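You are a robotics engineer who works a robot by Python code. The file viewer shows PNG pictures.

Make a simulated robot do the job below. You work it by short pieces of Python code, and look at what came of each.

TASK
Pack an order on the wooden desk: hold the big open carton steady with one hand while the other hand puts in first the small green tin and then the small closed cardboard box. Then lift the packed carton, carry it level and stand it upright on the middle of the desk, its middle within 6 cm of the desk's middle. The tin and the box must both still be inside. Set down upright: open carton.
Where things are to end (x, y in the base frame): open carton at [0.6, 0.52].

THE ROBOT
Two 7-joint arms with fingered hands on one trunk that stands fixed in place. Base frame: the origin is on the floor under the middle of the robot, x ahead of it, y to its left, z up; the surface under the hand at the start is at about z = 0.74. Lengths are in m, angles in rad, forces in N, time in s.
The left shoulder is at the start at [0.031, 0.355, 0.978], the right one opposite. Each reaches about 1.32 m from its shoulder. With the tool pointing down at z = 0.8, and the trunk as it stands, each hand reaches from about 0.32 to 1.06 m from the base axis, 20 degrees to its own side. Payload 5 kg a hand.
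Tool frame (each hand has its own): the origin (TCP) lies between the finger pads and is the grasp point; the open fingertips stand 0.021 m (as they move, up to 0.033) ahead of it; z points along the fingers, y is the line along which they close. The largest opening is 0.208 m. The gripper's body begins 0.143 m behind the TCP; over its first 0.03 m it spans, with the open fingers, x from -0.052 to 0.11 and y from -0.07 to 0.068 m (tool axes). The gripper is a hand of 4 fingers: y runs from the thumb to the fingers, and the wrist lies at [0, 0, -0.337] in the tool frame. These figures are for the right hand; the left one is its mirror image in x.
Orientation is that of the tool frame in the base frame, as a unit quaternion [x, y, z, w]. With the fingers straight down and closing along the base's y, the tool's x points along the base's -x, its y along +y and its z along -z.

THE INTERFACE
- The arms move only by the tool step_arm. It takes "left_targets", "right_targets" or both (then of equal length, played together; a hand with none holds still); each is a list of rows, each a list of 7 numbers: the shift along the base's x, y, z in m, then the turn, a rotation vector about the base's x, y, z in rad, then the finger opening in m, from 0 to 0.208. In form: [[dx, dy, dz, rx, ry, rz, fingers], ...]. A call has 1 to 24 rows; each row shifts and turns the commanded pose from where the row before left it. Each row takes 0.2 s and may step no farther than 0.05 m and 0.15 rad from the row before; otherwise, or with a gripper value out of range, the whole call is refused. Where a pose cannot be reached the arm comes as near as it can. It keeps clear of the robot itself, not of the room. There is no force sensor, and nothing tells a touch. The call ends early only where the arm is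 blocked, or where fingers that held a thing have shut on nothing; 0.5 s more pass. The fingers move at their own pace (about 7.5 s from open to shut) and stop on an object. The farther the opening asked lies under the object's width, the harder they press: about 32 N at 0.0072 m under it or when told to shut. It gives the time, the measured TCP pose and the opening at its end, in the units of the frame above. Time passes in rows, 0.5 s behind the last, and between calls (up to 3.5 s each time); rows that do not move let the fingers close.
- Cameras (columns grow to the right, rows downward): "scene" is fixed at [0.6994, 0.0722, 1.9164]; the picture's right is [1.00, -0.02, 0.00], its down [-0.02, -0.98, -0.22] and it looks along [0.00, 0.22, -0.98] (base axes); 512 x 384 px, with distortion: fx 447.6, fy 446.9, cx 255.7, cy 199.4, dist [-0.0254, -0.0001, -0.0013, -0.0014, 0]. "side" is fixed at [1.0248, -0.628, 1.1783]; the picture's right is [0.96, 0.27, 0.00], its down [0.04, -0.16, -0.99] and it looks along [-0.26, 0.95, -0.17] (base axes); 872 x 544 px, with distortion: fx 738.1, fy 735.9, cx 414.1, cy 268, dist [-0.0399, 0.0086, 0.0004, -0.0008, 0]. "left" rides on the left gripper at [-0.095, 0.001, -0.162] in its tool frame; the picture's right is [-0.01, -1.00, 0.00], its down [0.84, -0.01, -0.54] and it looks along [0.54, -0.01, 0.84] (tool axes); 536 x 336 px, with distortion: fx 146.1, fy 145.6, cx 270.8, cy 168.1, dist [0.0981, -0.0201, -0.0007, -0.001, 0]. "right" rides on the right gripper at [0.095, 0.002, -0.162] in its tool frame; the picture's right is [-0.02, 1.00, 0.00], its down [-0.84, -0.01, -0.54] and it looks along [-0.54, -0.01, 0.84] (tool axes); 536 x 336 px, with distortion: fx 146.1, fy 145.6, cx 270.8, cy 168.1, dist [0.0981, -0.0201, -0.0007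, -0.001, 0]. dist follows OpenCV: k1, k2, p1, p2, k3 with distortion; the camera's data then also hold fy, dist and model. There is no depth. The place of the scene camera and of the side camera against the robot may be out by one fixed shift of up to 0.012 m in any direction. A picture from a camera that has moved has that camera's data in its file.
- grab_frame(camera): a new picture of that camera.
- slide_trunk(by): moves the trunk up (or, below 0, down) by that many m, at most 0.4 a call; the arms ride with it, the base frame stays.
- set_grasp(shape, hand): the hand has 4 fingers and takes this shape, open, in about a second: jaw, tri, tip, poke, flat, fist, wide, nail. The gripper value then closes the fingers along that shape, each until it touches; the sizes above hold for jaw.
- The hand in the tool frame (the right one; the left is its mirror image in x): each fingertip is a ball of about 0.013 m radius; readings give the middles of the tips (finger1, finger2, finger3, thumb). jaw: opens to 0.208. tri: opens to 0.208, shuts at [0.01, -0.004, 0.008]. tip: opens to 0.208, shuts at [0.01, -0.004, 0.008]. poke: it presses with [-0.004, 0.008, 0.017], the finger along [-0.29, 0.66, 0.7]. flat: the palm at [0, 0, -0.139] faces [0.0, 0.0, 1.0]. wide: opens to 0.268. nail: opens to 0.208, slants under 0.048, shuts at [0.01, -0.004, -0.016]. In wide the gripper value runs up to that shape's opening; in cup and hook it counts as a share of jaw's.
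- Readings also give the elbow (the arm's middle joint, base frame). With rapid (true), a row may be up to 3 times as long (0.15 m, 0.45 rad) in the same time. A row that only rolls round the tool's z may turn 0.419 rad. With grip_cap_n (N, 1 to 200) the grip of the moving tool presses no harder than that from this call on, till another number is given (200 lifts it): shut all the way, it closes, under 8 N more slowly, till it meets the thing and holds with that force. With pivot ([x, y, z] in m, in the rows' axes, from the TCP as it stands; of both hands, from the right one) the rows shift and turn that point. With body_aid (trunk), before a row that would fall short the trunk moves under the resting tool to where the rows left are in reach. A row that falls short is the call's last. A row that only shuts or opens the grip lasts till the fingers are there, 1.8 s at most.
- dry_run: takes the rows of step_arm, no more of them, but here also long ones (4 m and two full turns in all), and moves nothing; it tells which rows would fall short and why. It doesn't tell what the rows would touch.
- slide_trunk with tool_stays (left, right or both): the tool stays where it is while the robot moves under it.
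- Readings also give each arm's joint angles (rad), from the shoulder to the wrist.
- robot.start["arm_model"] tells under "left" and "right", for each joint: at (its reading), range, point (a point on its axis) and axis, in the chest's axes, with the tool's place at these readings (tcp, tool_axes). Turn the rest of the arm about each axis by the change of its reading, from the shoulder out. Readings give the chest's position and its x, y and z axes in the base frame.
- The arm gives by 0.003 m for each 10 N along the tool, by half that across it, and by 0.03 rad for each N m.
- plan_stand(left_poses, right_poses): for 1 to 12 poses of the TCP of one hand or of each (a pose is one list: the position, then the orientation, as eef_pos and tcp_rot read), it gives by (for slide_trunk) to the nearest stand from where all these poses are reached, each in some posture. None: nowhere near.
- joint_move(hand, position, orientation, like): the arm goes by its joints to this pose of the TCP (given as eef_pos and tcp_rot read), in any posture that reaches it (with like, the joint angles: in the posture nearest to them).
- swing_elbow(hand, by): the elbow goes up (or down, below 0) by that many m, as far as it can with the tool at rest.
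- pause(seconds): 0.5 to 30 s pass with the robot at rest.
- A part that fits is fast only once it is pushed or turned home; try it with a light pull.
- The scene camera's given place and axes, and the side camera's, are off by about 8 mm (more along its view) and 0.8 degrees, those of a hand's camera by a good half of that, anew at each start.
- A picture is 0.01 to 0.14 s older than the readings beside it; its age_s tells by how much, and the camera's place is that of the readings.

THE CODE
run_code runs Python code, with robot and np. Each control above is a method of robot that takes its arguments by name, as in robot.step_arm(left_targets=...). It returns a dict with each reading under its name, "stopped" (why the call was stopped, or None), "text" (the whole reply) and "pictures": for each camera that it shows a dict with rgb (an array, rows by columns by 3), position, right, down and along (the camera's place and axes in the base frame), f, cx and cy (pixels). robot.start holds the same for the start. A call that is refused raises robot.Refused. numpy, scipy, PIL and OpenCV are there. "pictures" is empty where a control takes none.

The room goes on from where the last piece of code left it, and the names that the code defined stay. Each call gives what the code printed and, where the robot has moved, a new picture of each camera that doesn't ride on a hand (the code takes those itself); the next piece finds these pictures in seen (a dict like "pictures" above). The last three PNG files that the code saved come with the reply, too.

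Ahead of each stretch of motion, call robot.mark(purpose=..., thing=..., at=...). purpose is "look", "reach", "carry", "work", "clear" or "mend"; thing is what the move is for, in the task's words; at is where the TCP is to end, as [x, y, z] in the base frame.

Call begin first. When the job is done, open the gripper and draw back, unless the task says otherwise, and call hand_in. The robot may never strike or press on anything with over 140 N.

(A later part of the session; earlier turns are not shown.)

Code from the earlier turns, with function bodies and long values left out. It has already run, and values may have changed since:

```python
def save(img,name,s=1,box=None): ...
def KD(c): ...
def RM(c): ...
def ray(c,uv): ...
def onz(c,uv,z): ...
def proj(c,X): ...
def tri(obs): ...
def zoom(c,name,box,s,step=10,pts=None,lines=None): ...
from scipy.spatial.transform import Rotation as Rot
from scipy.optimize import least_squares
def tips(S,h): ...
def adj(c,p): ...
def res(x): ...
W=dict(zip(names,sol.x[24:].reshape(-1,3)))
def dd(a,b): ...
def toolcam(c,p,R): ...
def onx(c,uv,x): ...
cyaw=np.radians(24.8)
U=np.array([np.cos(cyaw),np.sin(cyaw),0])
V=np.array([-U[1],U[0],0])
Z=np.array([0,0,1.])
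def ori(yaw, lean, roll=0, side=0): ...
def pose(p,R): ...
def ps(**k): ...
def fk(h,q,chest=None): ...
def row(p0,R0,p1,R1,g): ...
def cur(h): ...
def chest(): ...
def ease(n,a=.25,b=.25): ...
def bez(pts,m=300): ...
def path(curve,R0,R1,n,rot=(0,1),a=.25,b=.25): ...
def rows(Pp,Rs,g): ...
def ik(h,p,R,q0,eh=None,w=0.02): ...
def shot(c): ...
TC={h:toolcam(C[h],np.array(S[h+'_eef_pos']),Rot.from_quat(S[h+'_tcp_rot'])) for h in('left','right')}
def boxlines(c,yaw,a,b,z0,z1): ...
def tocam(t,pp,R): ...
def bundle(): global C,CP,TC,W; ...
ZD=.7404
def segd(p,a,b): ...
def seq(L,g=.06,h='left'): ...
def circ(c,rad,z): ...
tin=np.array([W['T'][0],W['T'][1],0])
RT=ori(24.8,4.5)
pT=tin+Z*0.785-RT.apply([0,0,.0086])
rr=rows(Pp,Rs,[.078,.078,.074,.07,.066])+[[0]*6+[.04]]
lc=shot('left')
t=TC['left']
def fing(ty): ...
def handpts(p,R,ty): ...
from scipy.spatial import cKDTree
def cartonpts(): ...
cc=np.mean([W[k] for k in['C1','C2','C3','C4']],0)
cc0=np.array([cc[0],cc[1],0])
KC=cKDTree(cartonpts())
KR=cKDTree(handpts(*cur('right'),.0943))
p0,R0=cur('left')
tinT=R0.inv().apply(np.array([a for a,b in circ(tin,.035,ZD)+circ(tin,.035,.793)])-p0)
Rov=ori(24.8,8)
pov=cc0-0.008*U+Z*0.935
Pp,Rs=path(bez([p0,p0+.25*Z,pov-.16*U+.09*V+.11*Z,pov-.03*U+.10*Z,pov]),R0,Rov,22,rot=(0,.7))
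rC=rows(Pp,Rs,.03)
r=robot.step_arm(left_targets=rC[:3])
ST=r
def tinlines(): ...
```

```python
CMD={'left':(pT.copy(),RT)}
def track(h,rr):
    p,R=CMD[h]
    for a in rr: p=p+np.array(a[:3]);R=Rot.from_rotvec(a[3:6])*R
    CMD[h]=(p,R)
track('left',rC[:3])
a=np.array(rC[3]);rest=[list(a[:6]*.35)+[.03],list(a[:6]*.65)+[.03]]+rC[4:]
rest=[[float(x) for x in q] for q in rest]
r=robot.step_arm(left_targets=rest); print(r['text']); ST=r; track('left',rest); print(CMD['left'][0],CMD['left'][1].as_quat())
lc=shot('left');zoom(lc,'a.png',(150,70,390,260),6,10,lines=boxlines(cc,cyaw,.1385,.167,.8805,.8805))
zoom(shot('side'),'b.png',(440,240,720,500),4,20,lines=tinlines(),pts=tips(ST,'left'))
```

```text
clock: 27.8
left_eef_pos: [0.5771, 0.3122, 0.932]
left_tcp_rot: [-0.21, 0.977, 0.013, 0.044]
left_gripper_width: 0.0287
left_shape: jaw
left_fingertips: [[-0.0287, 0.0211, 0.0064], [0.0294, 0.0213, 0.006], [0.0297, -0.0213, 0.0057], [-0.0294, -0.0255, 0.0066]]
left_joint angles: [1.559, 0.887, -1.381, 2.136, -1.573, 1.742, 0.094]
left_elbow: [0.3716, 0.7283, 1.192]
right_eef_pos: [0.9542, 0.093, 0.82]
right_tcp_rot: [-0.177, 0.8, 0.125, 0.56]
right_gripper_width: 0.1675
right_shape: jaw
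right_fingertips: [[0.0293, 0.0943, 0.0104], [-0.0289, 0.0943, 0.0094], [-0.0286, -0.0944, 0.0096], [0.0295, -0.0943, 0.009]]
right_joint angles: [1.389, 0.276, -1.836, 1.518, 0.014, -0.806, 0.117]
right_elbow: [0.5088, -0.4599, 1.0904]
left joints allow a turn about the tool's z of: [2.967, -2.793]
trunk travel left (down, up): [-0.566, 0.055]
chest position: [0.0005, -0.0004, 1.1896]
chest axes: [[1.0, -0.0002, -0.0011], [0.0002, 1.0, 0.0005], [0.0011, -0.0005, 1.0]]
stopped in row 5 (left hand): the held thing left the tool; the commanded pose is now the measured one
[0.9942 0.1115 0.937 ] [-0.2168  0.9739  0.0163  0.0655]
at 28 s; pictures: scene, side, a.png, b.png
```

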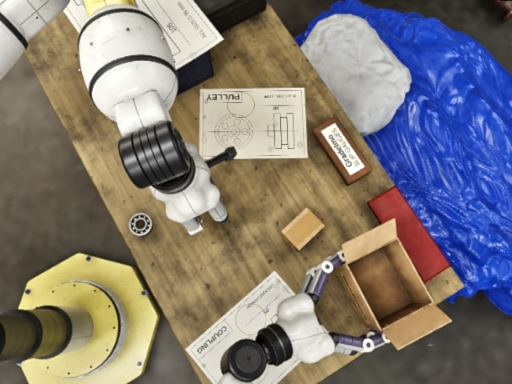

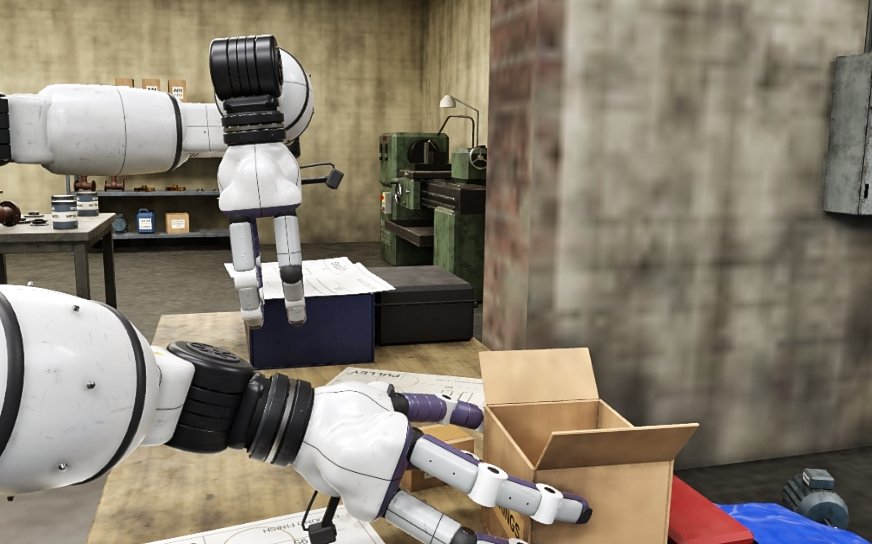

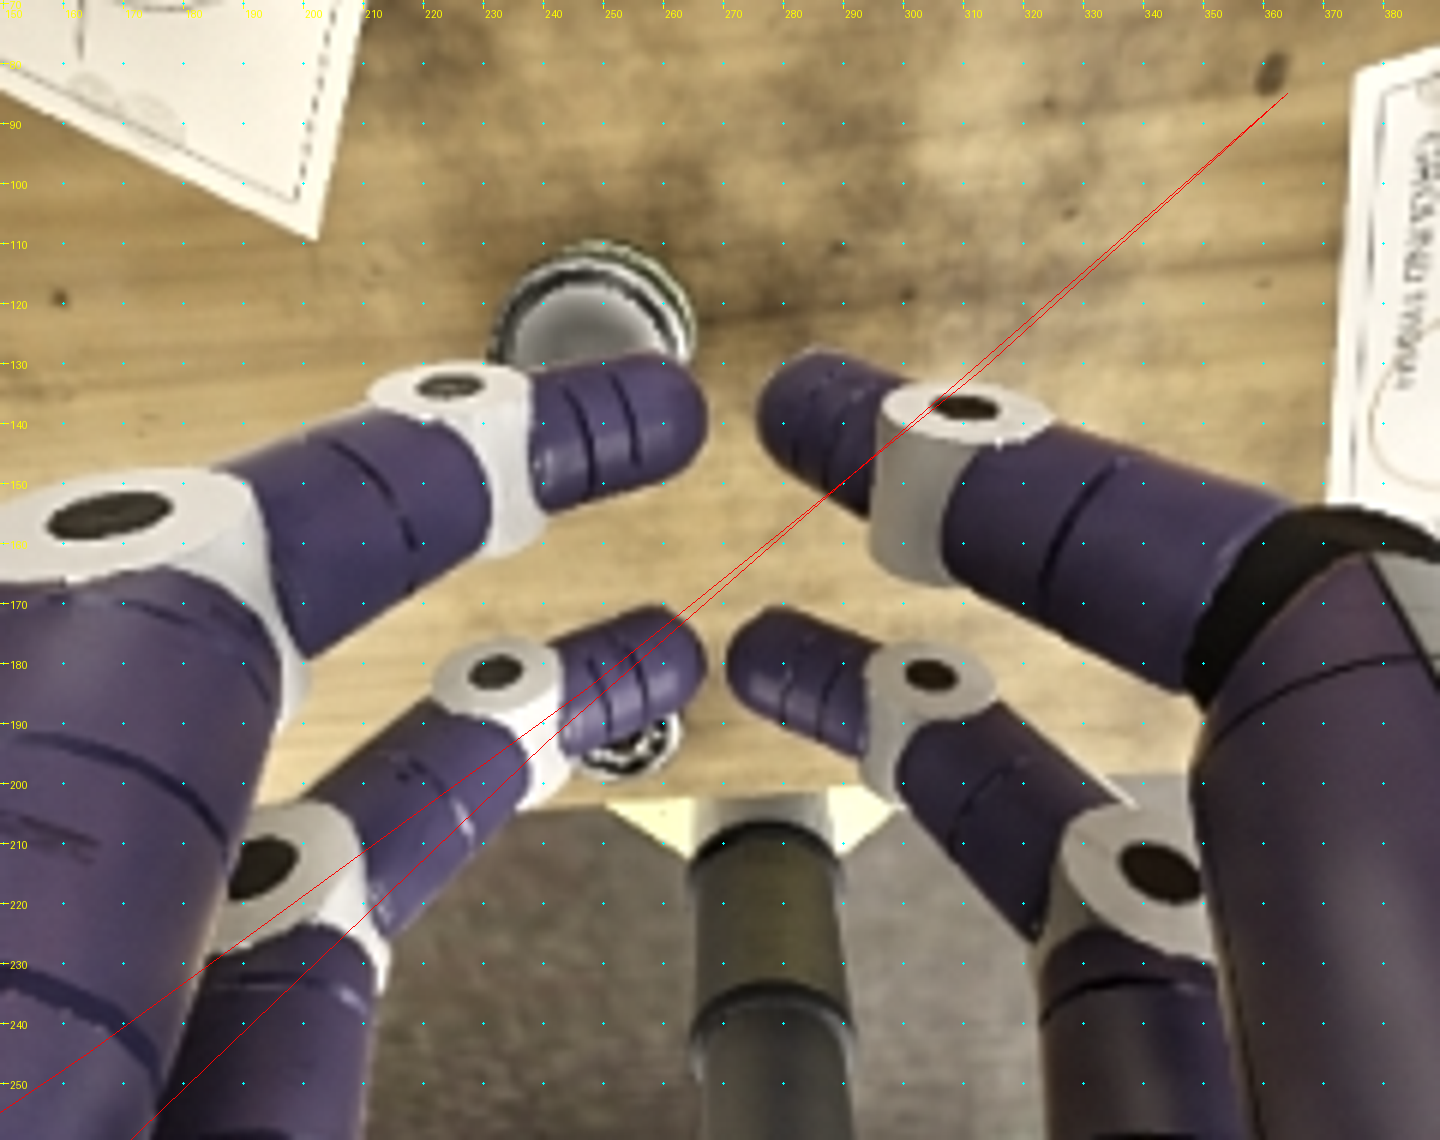

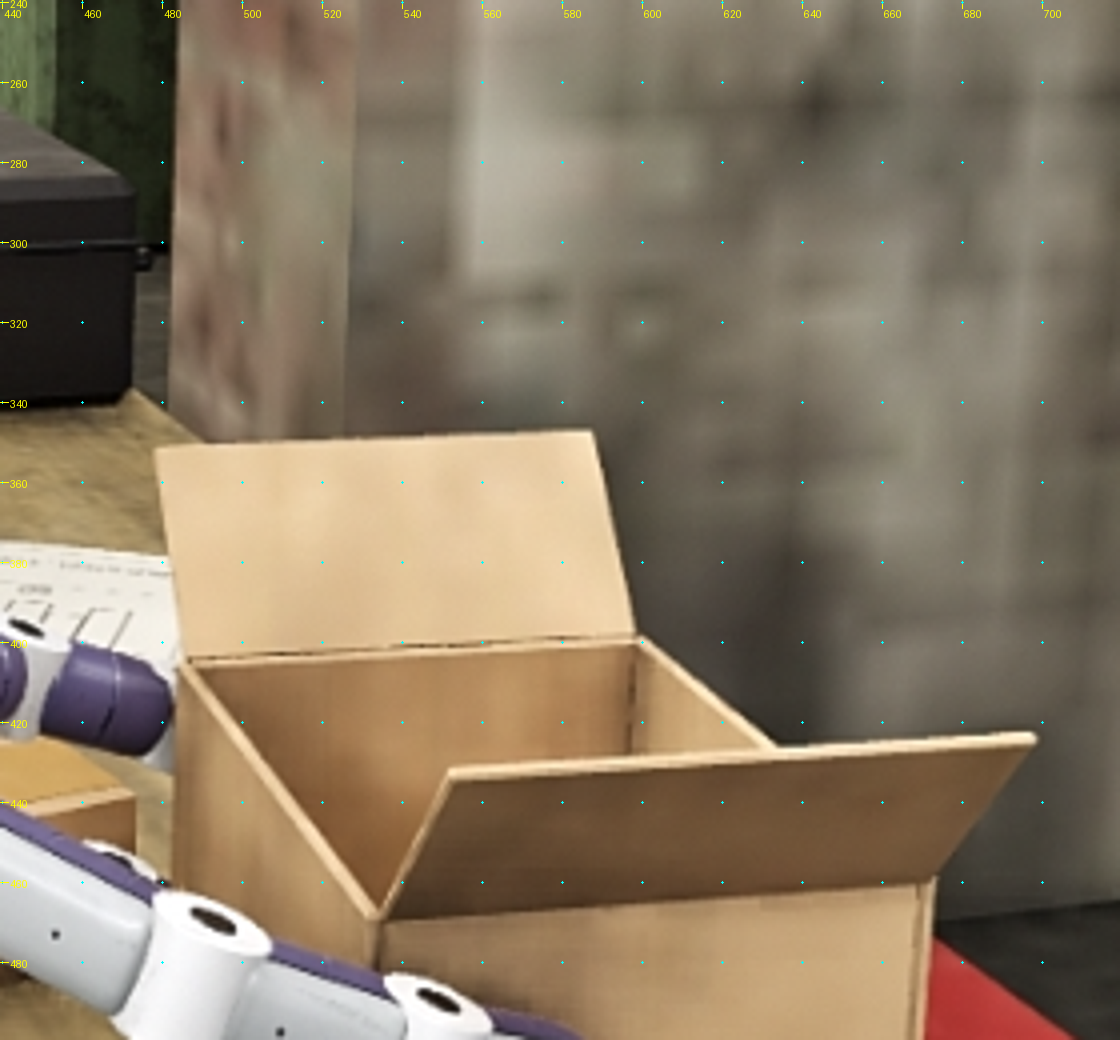

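```python
r=robot.grab_frame(camera='left');print(r['text'])
lc=shot('left')
E=np.array([onz(lc,uv,.793) for uv in [(230.3,128),(232,121.5),(237,115),(246,111.7),(255,113.8),(261,120),(263.3,127)]])
s=least_squares(lambda c:np.linalg.norm(E[:,:2]-c,axis=1)-.0347,[.55,.34]);print(s.x,s.fun)
tin=np.r_[s.x,0]
zoom(lc,'a.png',(205,90,295,160),12,10,lines=circ(tin,.0347,.793)+circ(tin,.0347,ZD))
zoom(shot('scene'),'b.png',(130,150,250,250),9,10,lines=circ(tin,.0347,.793))
```

```text
taken
[0.566  0.3582] [ 0.0001 -0.0009 -0.0006  0.0003  0.0011 -0.     -0.0016]
at 28 s; pictures: a.png, b.png
```

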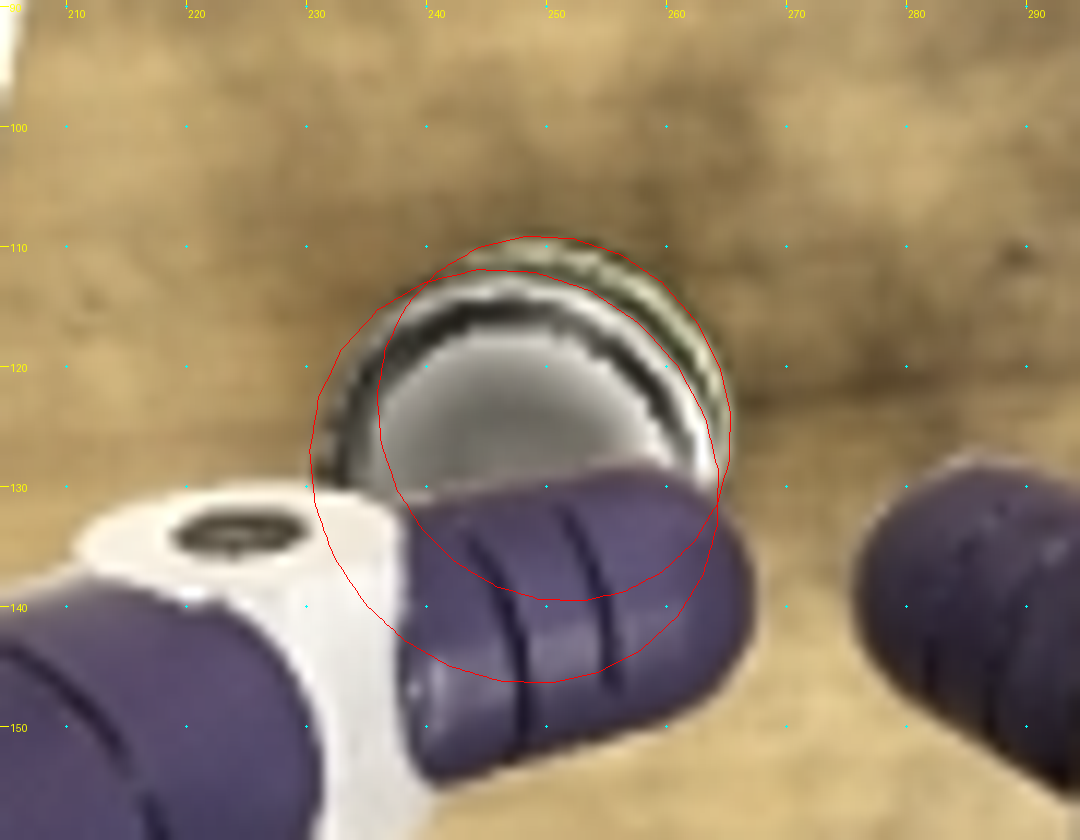

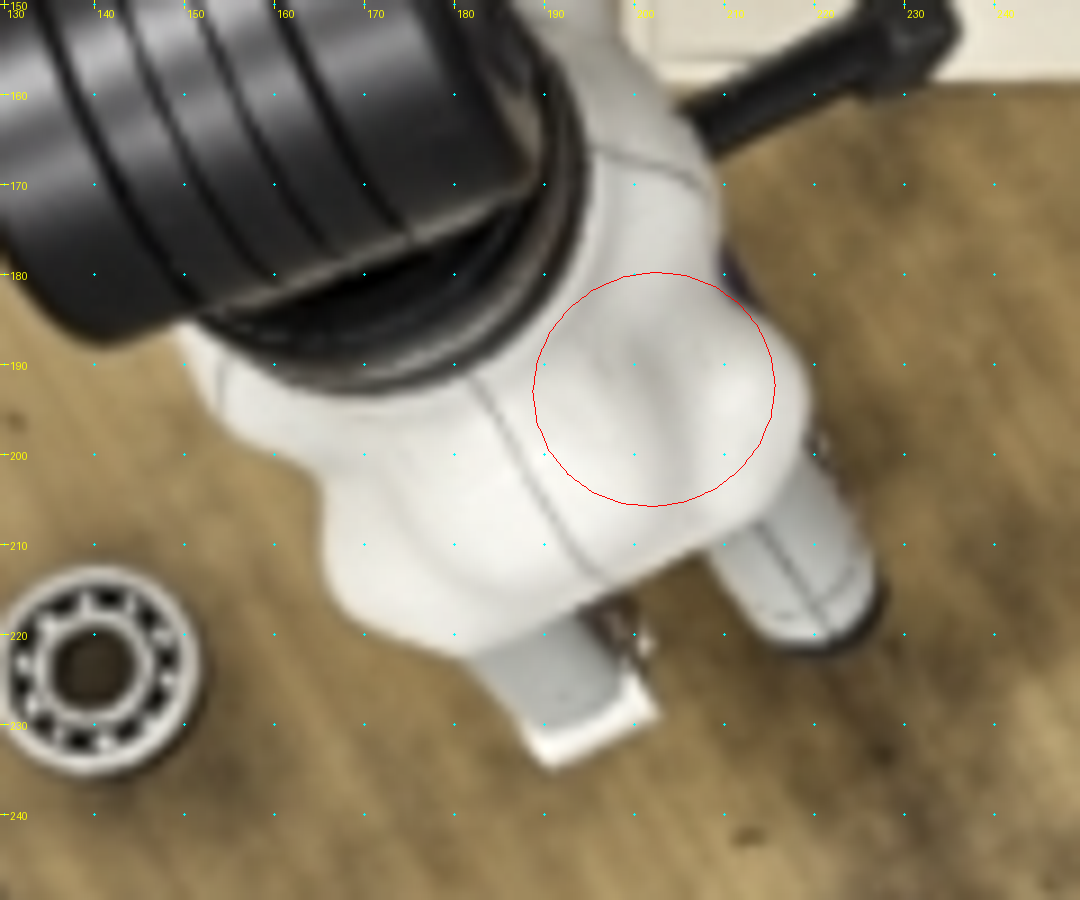

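```python
p0,R0=cur('left');CMD['left']=(p0,R0)
RT=ori(24.8,2); pT=tin+Z*0.777-RT.apply([0,0,.0086])
robot.mark(purpose='mend',thing='small green tin',at=[float(x) for x in pT])
pa=pT+.042*Z
Pp,Rs=path(bez([p0,pa+.06*Z,pa]),R0,RT,11)
rr=rows(Pp,Rs,.07)
r=robot.step_arm(left_targets=rr); print(r['text']); ST=r; track('left',rr);print(CMD['left'][0])
lc=shot('left');zoom(lc,'a.png',(205,100,335,200),9,10,lines=circ(tin,.0347,.793)+circ(tin,.0347,ZD),pts=tips(ST,'left'))
```

```text
rows 11 max step 0.0131 0.006
clock: 30.5
left_eef_pos: [0.565, 0.3584, 0.8279]
left_tcp_rot: [-0.214, 0.977, 0.006, 0.019]
left_gripper_width: 0.0696
left_shape: jaw
left_fingertips: [[-0.0288, 0.0477, 0.0073], [0.0297, 0.0482, 0.0093], [0.0288, -0.0477, 0.0076], [-0.0292, -0.0479, 0.0086]]
left_joint angles: [1.426, 0.998, -1.449, 2.145, -1.677, 1.616, 0.0]
left_elbow: [0.3233, 0.7636, 1.1467]
right_eef_pos: [0.9542, 0.0934, 0.82]
right_tcp_rot: [-0.177, 0.8, 0.126, 0.56]
right_gripper_width: 0.1676
right_shape: jaw
right_fingertips: [[0.0293, 0.0943, 0.0104], [-0.0289, 0.0943, 0.0094], [-0.0286, -0.0944, 0.0096], [0.0295, -0.0943, 0.009]]
right_joint angles: [1.389, 0.276, -1.834, 1.52, 0.016, -0.805, 0.115]
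right_elbow: [0.5082, -0.4634, 1.0888]
left joints allow a turn about the tool's z of: [2.967, -2.967]
trunk travel left (down, up): [-0.566, 0.055]
chest position: [0.0006, 0.0005, 1.1875]
chest axes: [[1.0, 0.0, -0.001], [0.0, 1.0, -0.0001], [0.001, 0.0001, 1.0]]
[0.5657 0.3581 0.8276]
at 30 s; pictures: scene, side, a.png
```

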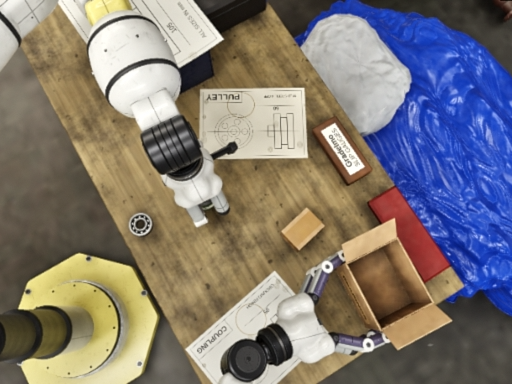

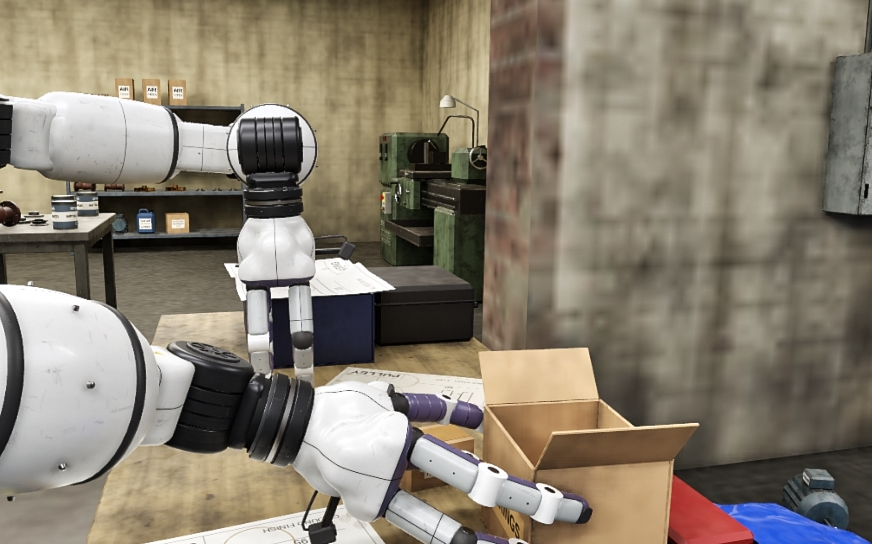

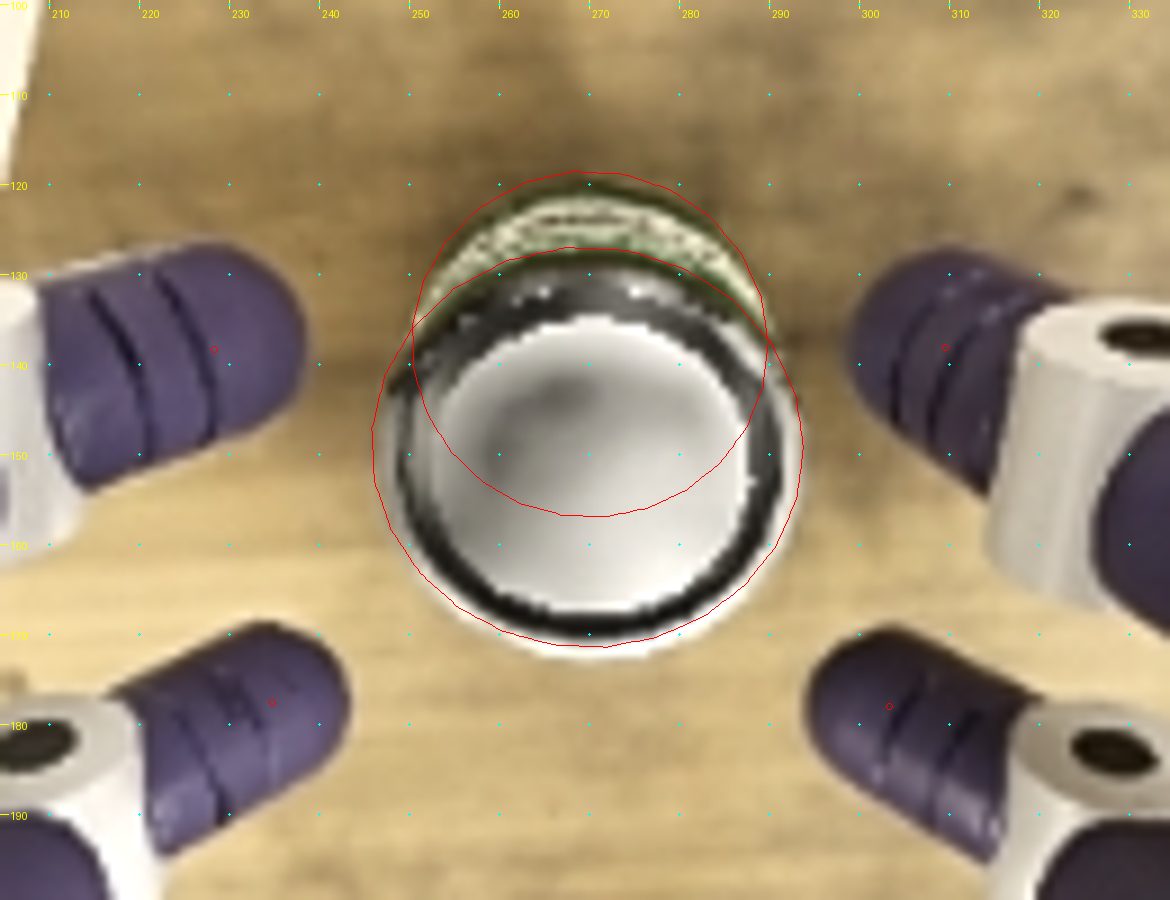

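```python
tn=onz(lc,(270,151.6),.793);print(tn);tin=np.r_[tn[:2],0]
pT=tin+Z*0.777-RT.apply([0,0,.0086])
p0,R0=CMD['left']
Pp,Rs=path(bez([p0,pT]),R0,RT,4)
rr=rows(Pp,Rs,[.07,.07,.066,.063])+[[0]*6+[.04]]
r=robot.step_arm(left_targets=rr,grip_cap_n=15); ST=r; track('left',rr)
def brief(h='left'): print(ST['clock'],ST['stopped'],ST[h+'_eef_pos'],ST[h+'_tcp_rot'],ST[h+'_gripper_width'],ST[h+'_fingertips'],ST[h+'_joint angles'])
brief();print(tips(ST,'left'))
p0,R0=cur('left');tinT=R0.inv().apply(np.array([a for a,b in circ(tin,.0347,ZD)+circ(tin,.0347,.793)])-p0)
zoom(shot('left'),'a.png',(220,115,320,200),8,10,lines=tinlines(),pts=tips(ST,'left'))
rr=[[0,0,.006,0,0,0,.04],[0,0,.009,0,0,0,.04]]
r=robot.step_arm(left_targets=rr); ST=r; track('left',rr);brief()
zoom(shot('left'),'b.png',(220,115,320,200),8,10,lines=tinlines(),pts=tips(ST,'left'))
ST=robot.pause(seconds=2);brief()
zoom(shot('left'),'c.png',(220,115,320,200),8,10,lines=tinlines(),pts=tips(ST,'left'))
```

```text
[0.5654 0.3576 0.793 ]
rows 4 max step 0.0128 0.0
33.0 None [0.5654, 0.3587, 0.7848] [-0.214, 0.977, 0.005, 0.019] 0.0411 [[-0.029, 0.0312, 0.0074], [0.0282, 0.0319, 0.0065], [0.0296, -0.0315, 0.0063], [-0.0292, -0.0309, 0.0081]] [1.368, 0.995, -1.475, 2.138, -1.745, 1.569, -0.003]
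[[0.5789 0.3993 0.7786]
 [0.5267 0.376  0.7773]
 [0.5519 0.3178 0.7773]
 [0.6051 0.343  0.7778]]
34.0 None [0.5647, 0.3579, 0.7986] [-0.214, 0.977, 0.005, 0.019] 0.0412 [[-0.029, 0.0312, 0.0074], [0.0288, 0.0328, 0.007], [0.0285, -0.0318, 0.0084], [-0.029, -0.0315, 0.0083]] [1.382, 0.997, -1.461, 2.143, -1.723, 1.588, 0.0]
36.0 None [0.5647, 0.3578, 0.7986] [-0.214, 0.977, 0.005, 0.019] 0.0415 [[-0.029, 0.0312, 0.0074], [0.0288, 0.032, 0.0066], [0.0285, -0.0318, 0.0084], [-0.029, -0.0315, 0.0083]] [1.382, 0.997, -1.461, 2.143, -1.723, 1.588, 0.0]
at 36 s; pictures: scene, side, a.png, b.png, c.png
```

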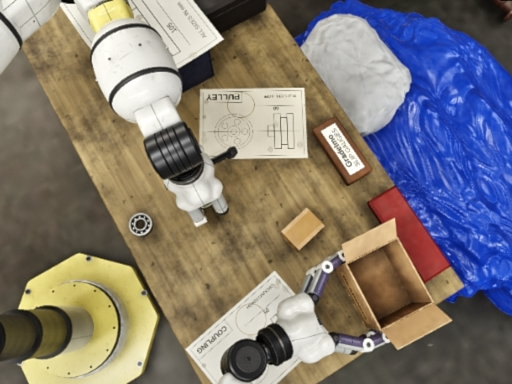

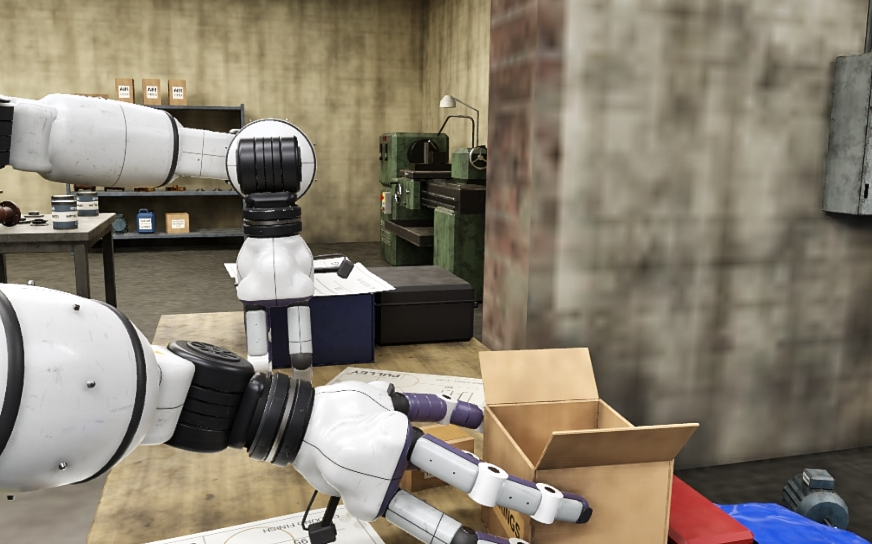

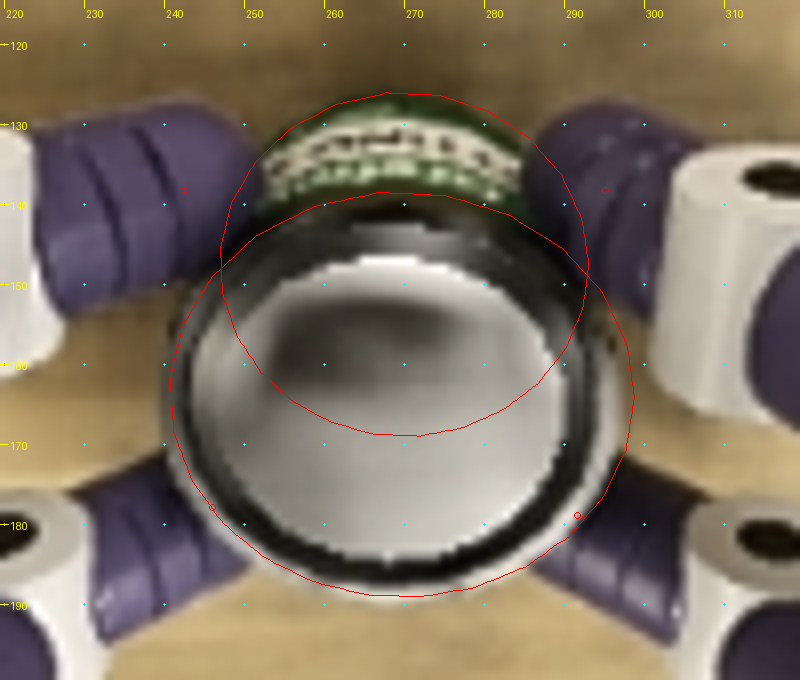

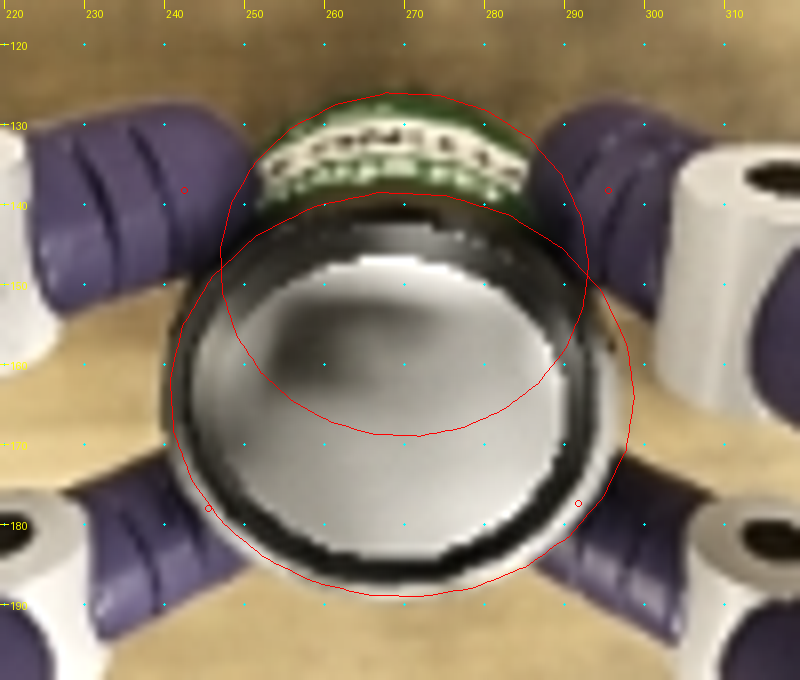

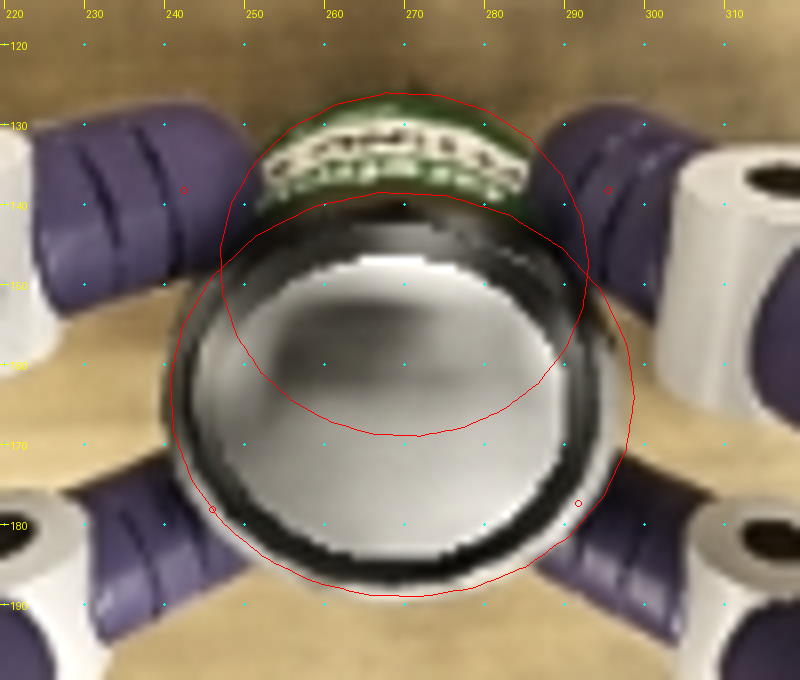

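```python
p0,R0=CMD['left']
Pp,Rs=path(bez([p0,p0+np.array([.04,-.03,.06]),pov-.22*U+.13*V+.13*Z,pov-.04*U+.11*Z,pov]),R0,Rov,24,rot=(0,.7),a=.3,b=.3)
rC=rows(Pp,Rs,.04)
for p,R in zip(Pp,Rs):
    H=handpts(p,R,.0315);T_=p+R.apply(tinT)
    print(p,'right',round(min(KR.query(H)[0].min()-.032,KR.query(T_)[0].min()-.016),3),'carton',round(min(KC.query(H)[0].min()-.016,KC.query(T_)[0].min()-.002),3))
print(robot.dry_run(left_targets=rC+[row(pov,Rov,cc0-.002*U+Z*.84,ori(24.8,7),.04)])['text'])
```

```text
rows 24 max step 0.032 0.008
[0.5652 0.3575 0.8006] right 0.24 carton 0.276
[0.5687 0.3546 0.8059] right 0.236 carton 0.271
[0.5744 0.3493 0.8144] right 0.229 carton 0.262
[0.5824 0.3415 0.8258] right 0.218 carton 0.251
[0.5927 0.3309 0.8398] right 0.204 carton 0.237
[0.6056 0.3176 0.8563] right 0.187 carton 0.22
[0.6215 0.3016 0.875 ] right 0.166 carton 0.202
[0.6397 0.2839 0.8946] right 0.146 carton 0.184
[0.6589 0.2662 0.9131] right 0.128 carton 0.165
[0.6792 0.2486 0.9306] right 0.11 carton 0.146
[0.7006 0.2312 0.9469] right 0.091 carton 0.128
[0.7231 0.2141 0.962 ] right 0.072 carton 0.111
[0.7469 0.1974 0.9755] right 0.06 carton 0.093
[0.772  0.1812 0.9872] right 0.053 carton 0.079
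[0.7983 0.1658 0.9968] right 0.043 carton 0.06
[0.826  0.1513 1.0038] right 0.04 carton 0.049
[0.8549 0.138  1.0077] right 0.044 carton 0.046
[0.8847 0.1263 1.0076] right 0.056 carton 0.048
[0.9148 0.1168 1.0024] right 0.068 carton 0.057
[0.9415 0.1107 0.9923] right 0.078 carton 0.063
[0.9623 0.1079 0.979 ] right 0.082 carton 0.051
[0.9768 0.1074 0.9648] right 0.079 carton 0.039
[0.9859 0.1082 0.9518] right 0.072 carton 0.032
[0.991  0.1094 0.9415] right 0.065 carton 0.029
[0.9934 0.1103 0.935 ] right 0.061 carton 0.028
Traceback (most recent call last):
  File "code32", line 8, in <module>
    print(robot.dry_run(left_targets=rC+[row(pov,Rov,cc0-.002*U+Z*.84,ori(24.8,7),.04)])['text'])
          ~~~~~~~~~~~~~^^^^^^^^^^^^^^^^^^^^^^^^^^^^^^^^^^^^^^^^^^^^^^^^^^^^^^^^^^^^^^^^^
Refused: the rows must be a list of 1 to 24 entries
at 36 s; pictures: none, as the robot has not moved
```

```python
t=robot.dry_run(left_targets=rC)['text'];print(t)
if t.startswith('every row'):
    robot.mark(purpose='carry',thing='small green tin',at=[float(cc0[0]),float(cc0[1]),0.835])
    r=robot.step_arm(left_targets=rC); print(r['text']); ST=r; track('left',rC); print(CMD['left'][0],CMD['left'][1].as_quat())
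    lc=shot('left');zoom(lc,'a.png',(150,70,390,260),6,10,lines=boxlines(cc,cyaw,.1385,.167,.8805,.8805)+tinlines())
    zoom(shot('side'),'b.png',(440,240,720,500),4,20,lines=tinlines(),pts=tips(ST,'left'))
```

```text
every row is in reach
left fingertips at the last pose, as now bent (base frame): [[1.007, 0.151, 0.932], [0.955, 0.127, 0.924], [0.982, 0.069, 0.923], [1.034, 0.093, 0.931]]
clock: 41.3
left_eef_pos: [0.9936, 0.1098, 0.9346]
left_tcp_rot: [-0.216, 0.974, 0.018, 0.067]
left_gripper_width: 0.0415
left_shape: jaw
left_fingertips: [[-0.029, 0.0312, 0.0074], [0.0288, 0.032, 0.0066], [0.0285, -0.0318, 0.0084], [-0.029, -0.0315, 0.0083]]
left_joint angles: [1.637, -0.061, -1.473, 0.456, -1.744, 1.592, -0.625]
left_elbow: [0.5264, 0.2885, 1.2229]
right_eef_pos: [0.9543, 0.0934, 0.8201]
right_tcp_rot: [-0.177, 0.8, 0.125, 0.559]
right_gripper_width: 0.1688
right_shape: jaw
right_fingertips: [[0.0293, 0.0943, 0.0104], [-0.0289, 0.0943, 0.0094], [-0.0297, -0.095, 0.0096], [0.0288, -0.0944, 0.0098]]
right_joint angles: [1.391, 0.276, -1.834, 1.52, 0.021, -0.806, 0.112]
right_elbow: [0.5108, -0.4599, 1.0864]
left joints allow a turn about the tool's z of: [2.269, -3.665]
trunk travel left (down, up): [-0.566, 0.055]
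chest position: [0.0007, 0.0005, 1.1871]
chest axes: [[1.0, 0.0, -0.0012], [0.0, 1.0, -0.0001], [0.0012, 0.0001, 1.0]]
[0.9934 0.1103 0.935 ] [-0.2142  0.9743  0.015   0.0681]
at 41 s; pictures: scene, side, a.png, b.png
```

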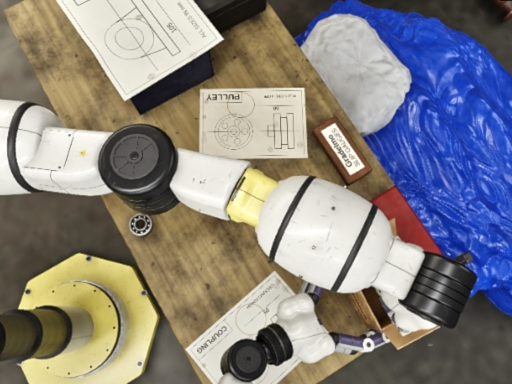

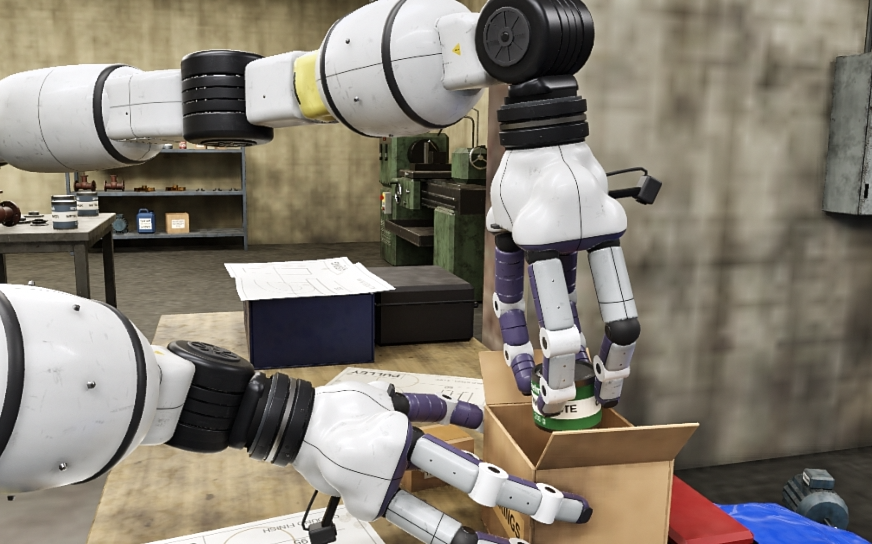

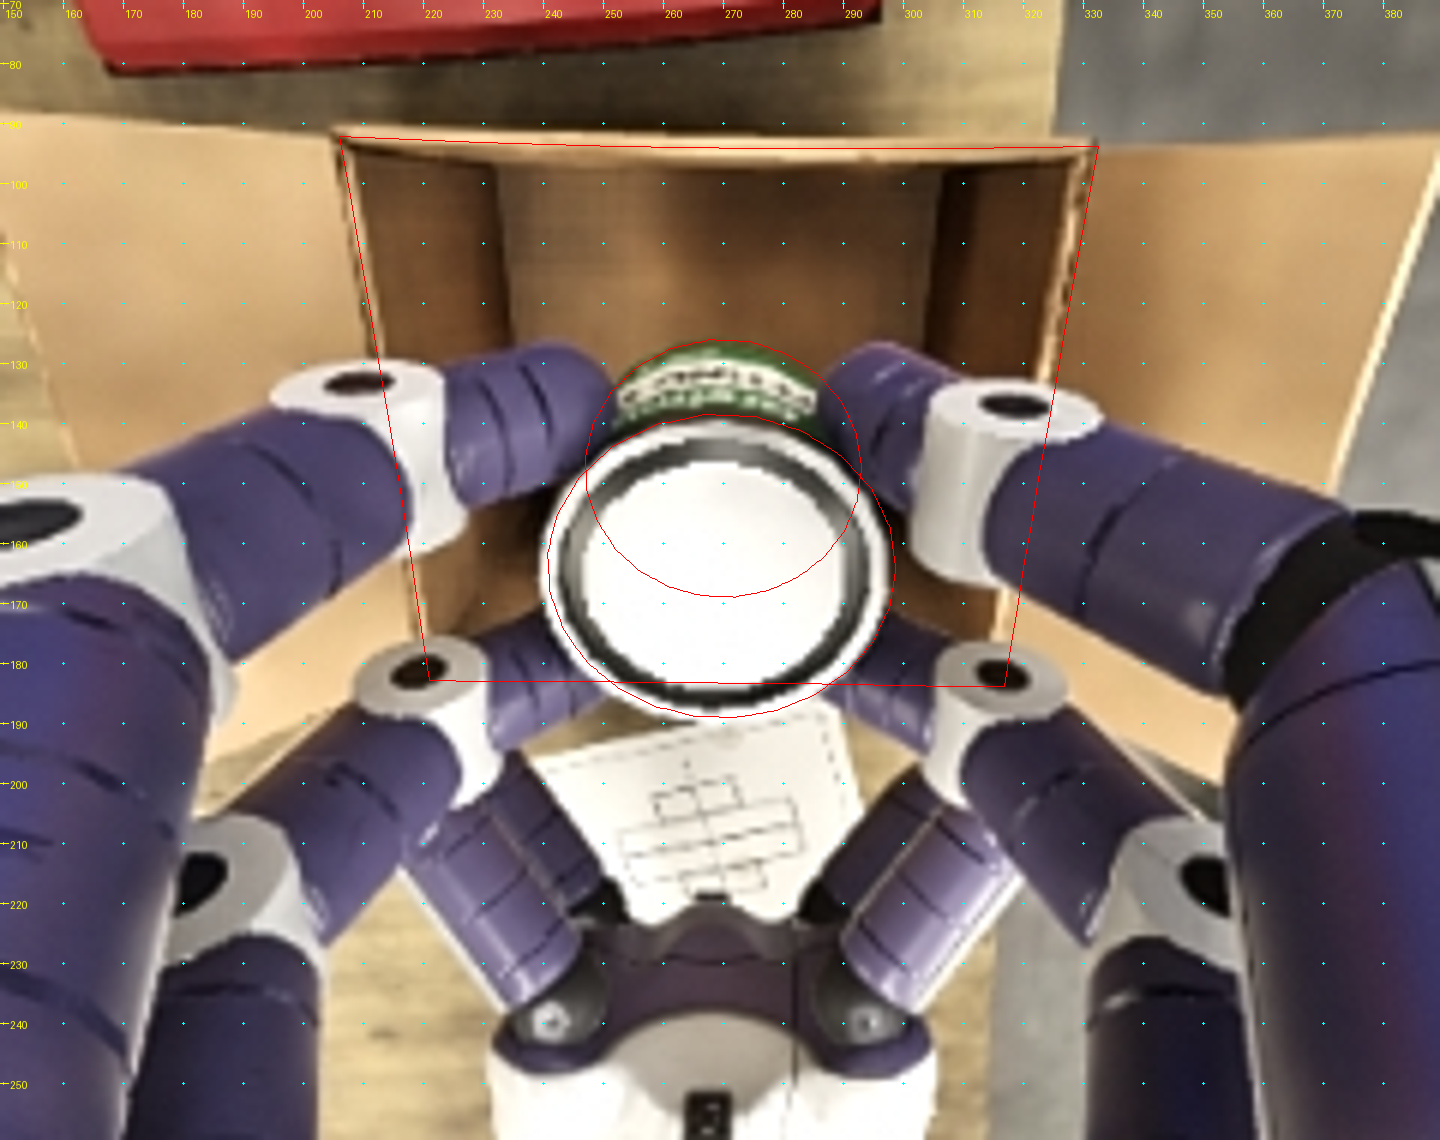

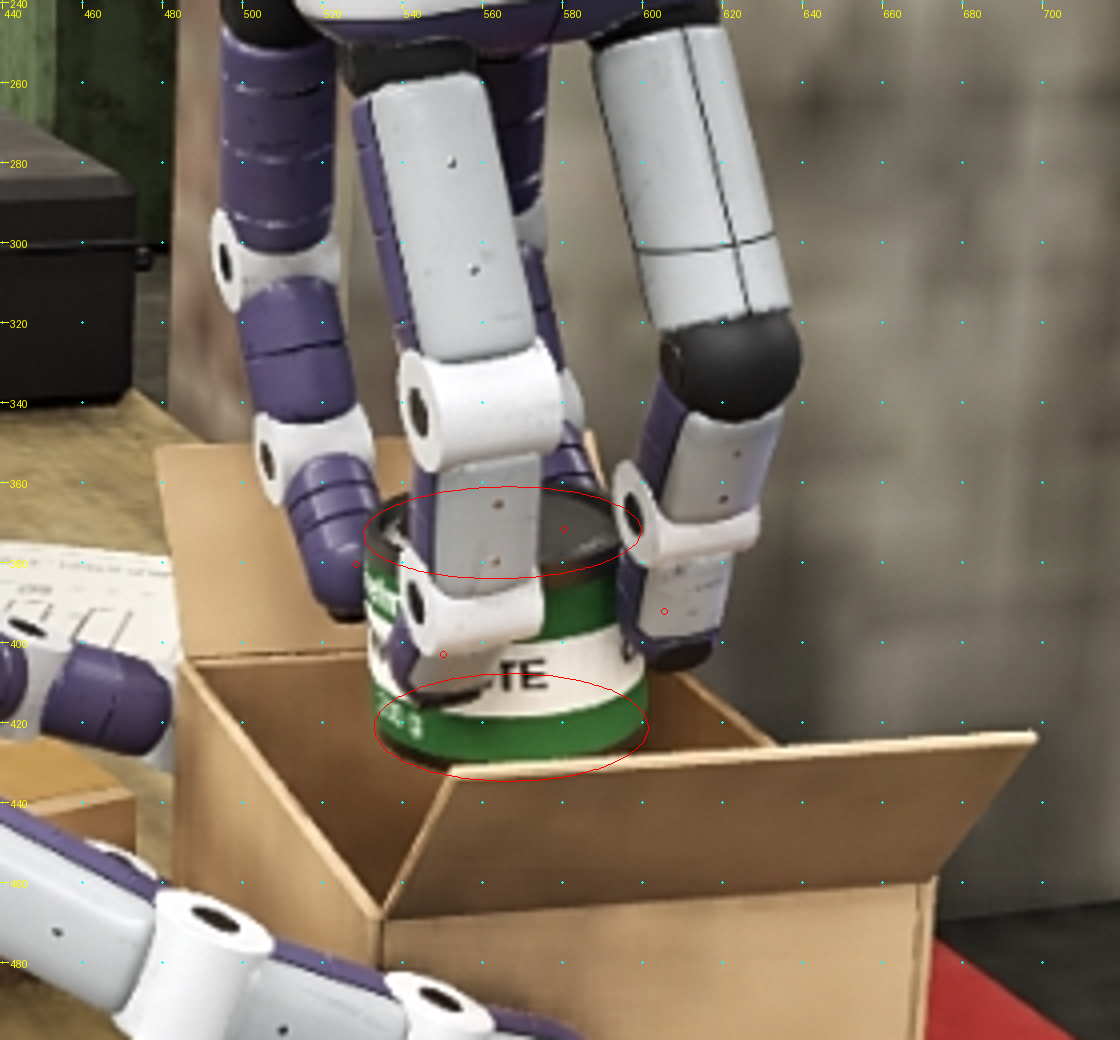

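```python
g=np.asarray(lc['rgb']).astype(float).mean(2)
for v in (100,108,116,124,172):
    print(v,'L',g[v,204:222].round().astype(int),'R',g[v,312:334].round().astype(int))
def cv_(p): d=p-cc0; return np.array([d@U,d@V,p[2]])
for uv in [(209,100),(326.5,100),(213,124),(322.8,124),(315.5,172),(268,96.5),(268,92.3)]: print(uv,cv_(onz(lc,uv,.8805)))
for uv in [(232.5,100),(306,100),(234.5,124),(303.7,124)]: print('floor',uv,cv_(onz(lc,uv,.745)))
def handpts(p,R,ty,n=30):
    J=fing(ty);Q=[]
    for sx in(-1,1):
        for sy in(-1,1):
            for a,b in zip(J[:-1],J[1:]):
                for s in np.linspace(0,1,n): y,z=a+(b-a)*s;Q.append([sx*.029,sy*y,z])
    for x in np.linspace(-.04,.04,5):
        for y in np.linspace(-.058,.058,7):
            for z in np.linspace(-.155,-.22,4): Q.append([x,y,z])
    return p+R.apply(Q)
for z in (.85,.845,.84,.835,.83,.82):
    print(z,[round(KC.query(handpts(cc0-.004*U+Z*z,ori(24.8,6),ty))[0].min()-.0135-.0022,4) for ty in(.0315,.035,.038)],'tin bottom',(Z*z+ori(24.8,6).apply(tinT))[:,2].min().round(4))
p0,R0=CMD['left']
for lean in (4,5,6):
    print(lean,robot.dry_run(left_targets=[row(p0,R0,cc0-.005*U+Z*.836,ori(24.8,lean),.04)])['text'])
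zoom(lc,'a.png',(195,80,345,140),10,10)
```

```text
100 L [189 190 124 119 173 109  65  69  68  66  67  66  68  70  68  68  68  66] R [ 20  32  37  41  40  43  42  43  42  42  44  48  48  51  48  56 128 119  93  92 117 117]
108 L [178 178 179 170 130 184 164  81  77  82  85  83  81  82  83  81  80  78] R [ 31  44  45  48  49  50  51  50  50  50  51  52  53  50  75 130 208 116 102 109 109 109]
116 L [170 168 167 168 160 108 143 156  87  80  84  84  79  77  77  79  80  79] R [ 47  49  47  47  45  45  49  49  48  49  49  48  50  88 140 142  98 100 100 100 104 106]
124 L [156 156 157 157 156 161 140  79 141 120  80  83  86  83  83  81  82  81] R [ 50  51  52  53  51  52  52  49  49  46  41  64 118 150  86  96 100  98  98 101 104 104]
172 L [191 191 189 188 189 189 191 190 192 191 191 189 190 187 142 138 189 105] R [ 67  74  74  81 211 199 180 178 180 180 184 184 192 179 111  70  49  35  38  52  53  52]
(209, 100) [0.0604 0.0815 0.8805]
(326.5, 100) [ 0.0622 -0.0769  0.8805]
(213, 124) [0.0296 0.0817 0.8805]
(322.8, 124) [ 0.0315 -0.0774  0.8805]
(315.5, 172) [-0.0461 -0.078   0.8805]
(268, 96.5) [0.0665 0.002  0.8805]
(268, 92.3) [0.0714 0.002  0.8805]
floor (232.5, 100) [0.0614 0.0825 0.745 ]
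floor (306, 100) [ 0.0632 -0.0777  0.745 ]
floor (234.5, 124) [0.0117 0.0836 0.745 ]
floor (303.7, 124) [ 0.0136 -0.0785  0.745 ]
0.85 [np.float64(0.0053), np.float64(0.0032), np.float64(0.0013)] tin bottom 0.8034
0.845 [np.float64(0.0036), np.float64(0.0016), np.float64(-0.0002)] tin bottom 0.7984
0.84 [np.float64(0.002), np.float64(0.0001), np.float64(-0.0016)] tin bottom 0.7934
0.835 [np.float64(0.0003), np.float64(-0.0015), np.float64(-0.003)] tin bottom 0.7884
0.83 [np.float64(-0.0014), np.float64(-0.0031), np.float64(-0.0045)] tin bottom 0.7834
0.82 [np.float64(-0.0047), np.float64(-0.0062), np.float64(-0.0075)] tin bottom 0.7734
4 left hand would fall short: row 1 (row 1: the arm is stretched; short by 0.02 m and 0.017 rad; no clear posture reaches the last pose from here; it does with the tool turned by [-0.087, -0.244, -0.017] rad about the base axes; with body_aid the robot looks for a place from which the rows are in reach)
left fingertips at the last pose, as now bent (base frame): [[1.01, 0.152, 0.831], [0.957, 0.128, 0.827], [0.984, 0.07, 0.826], [1.036, 0.095, 0.83]]
5 every row is in reach
left fingertips at the last pose, as now bent (base frame): [[1.01, 0.152, 0.831], [0.957, 0.128, 0.826], [0.984, 0.07, 0.825], [1.037, 0.095, 0.83]]
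6 every row is in reach
left fingertips at the last pose, as now bent (base frame): [[1.01, 0.152, 0.832], [0.957, 0.128, 0.826], [0.984, 0.07, 0.825], [1.037, 0.095, 0.831]]
at 41 s; pictures: scene, side, a.png
```

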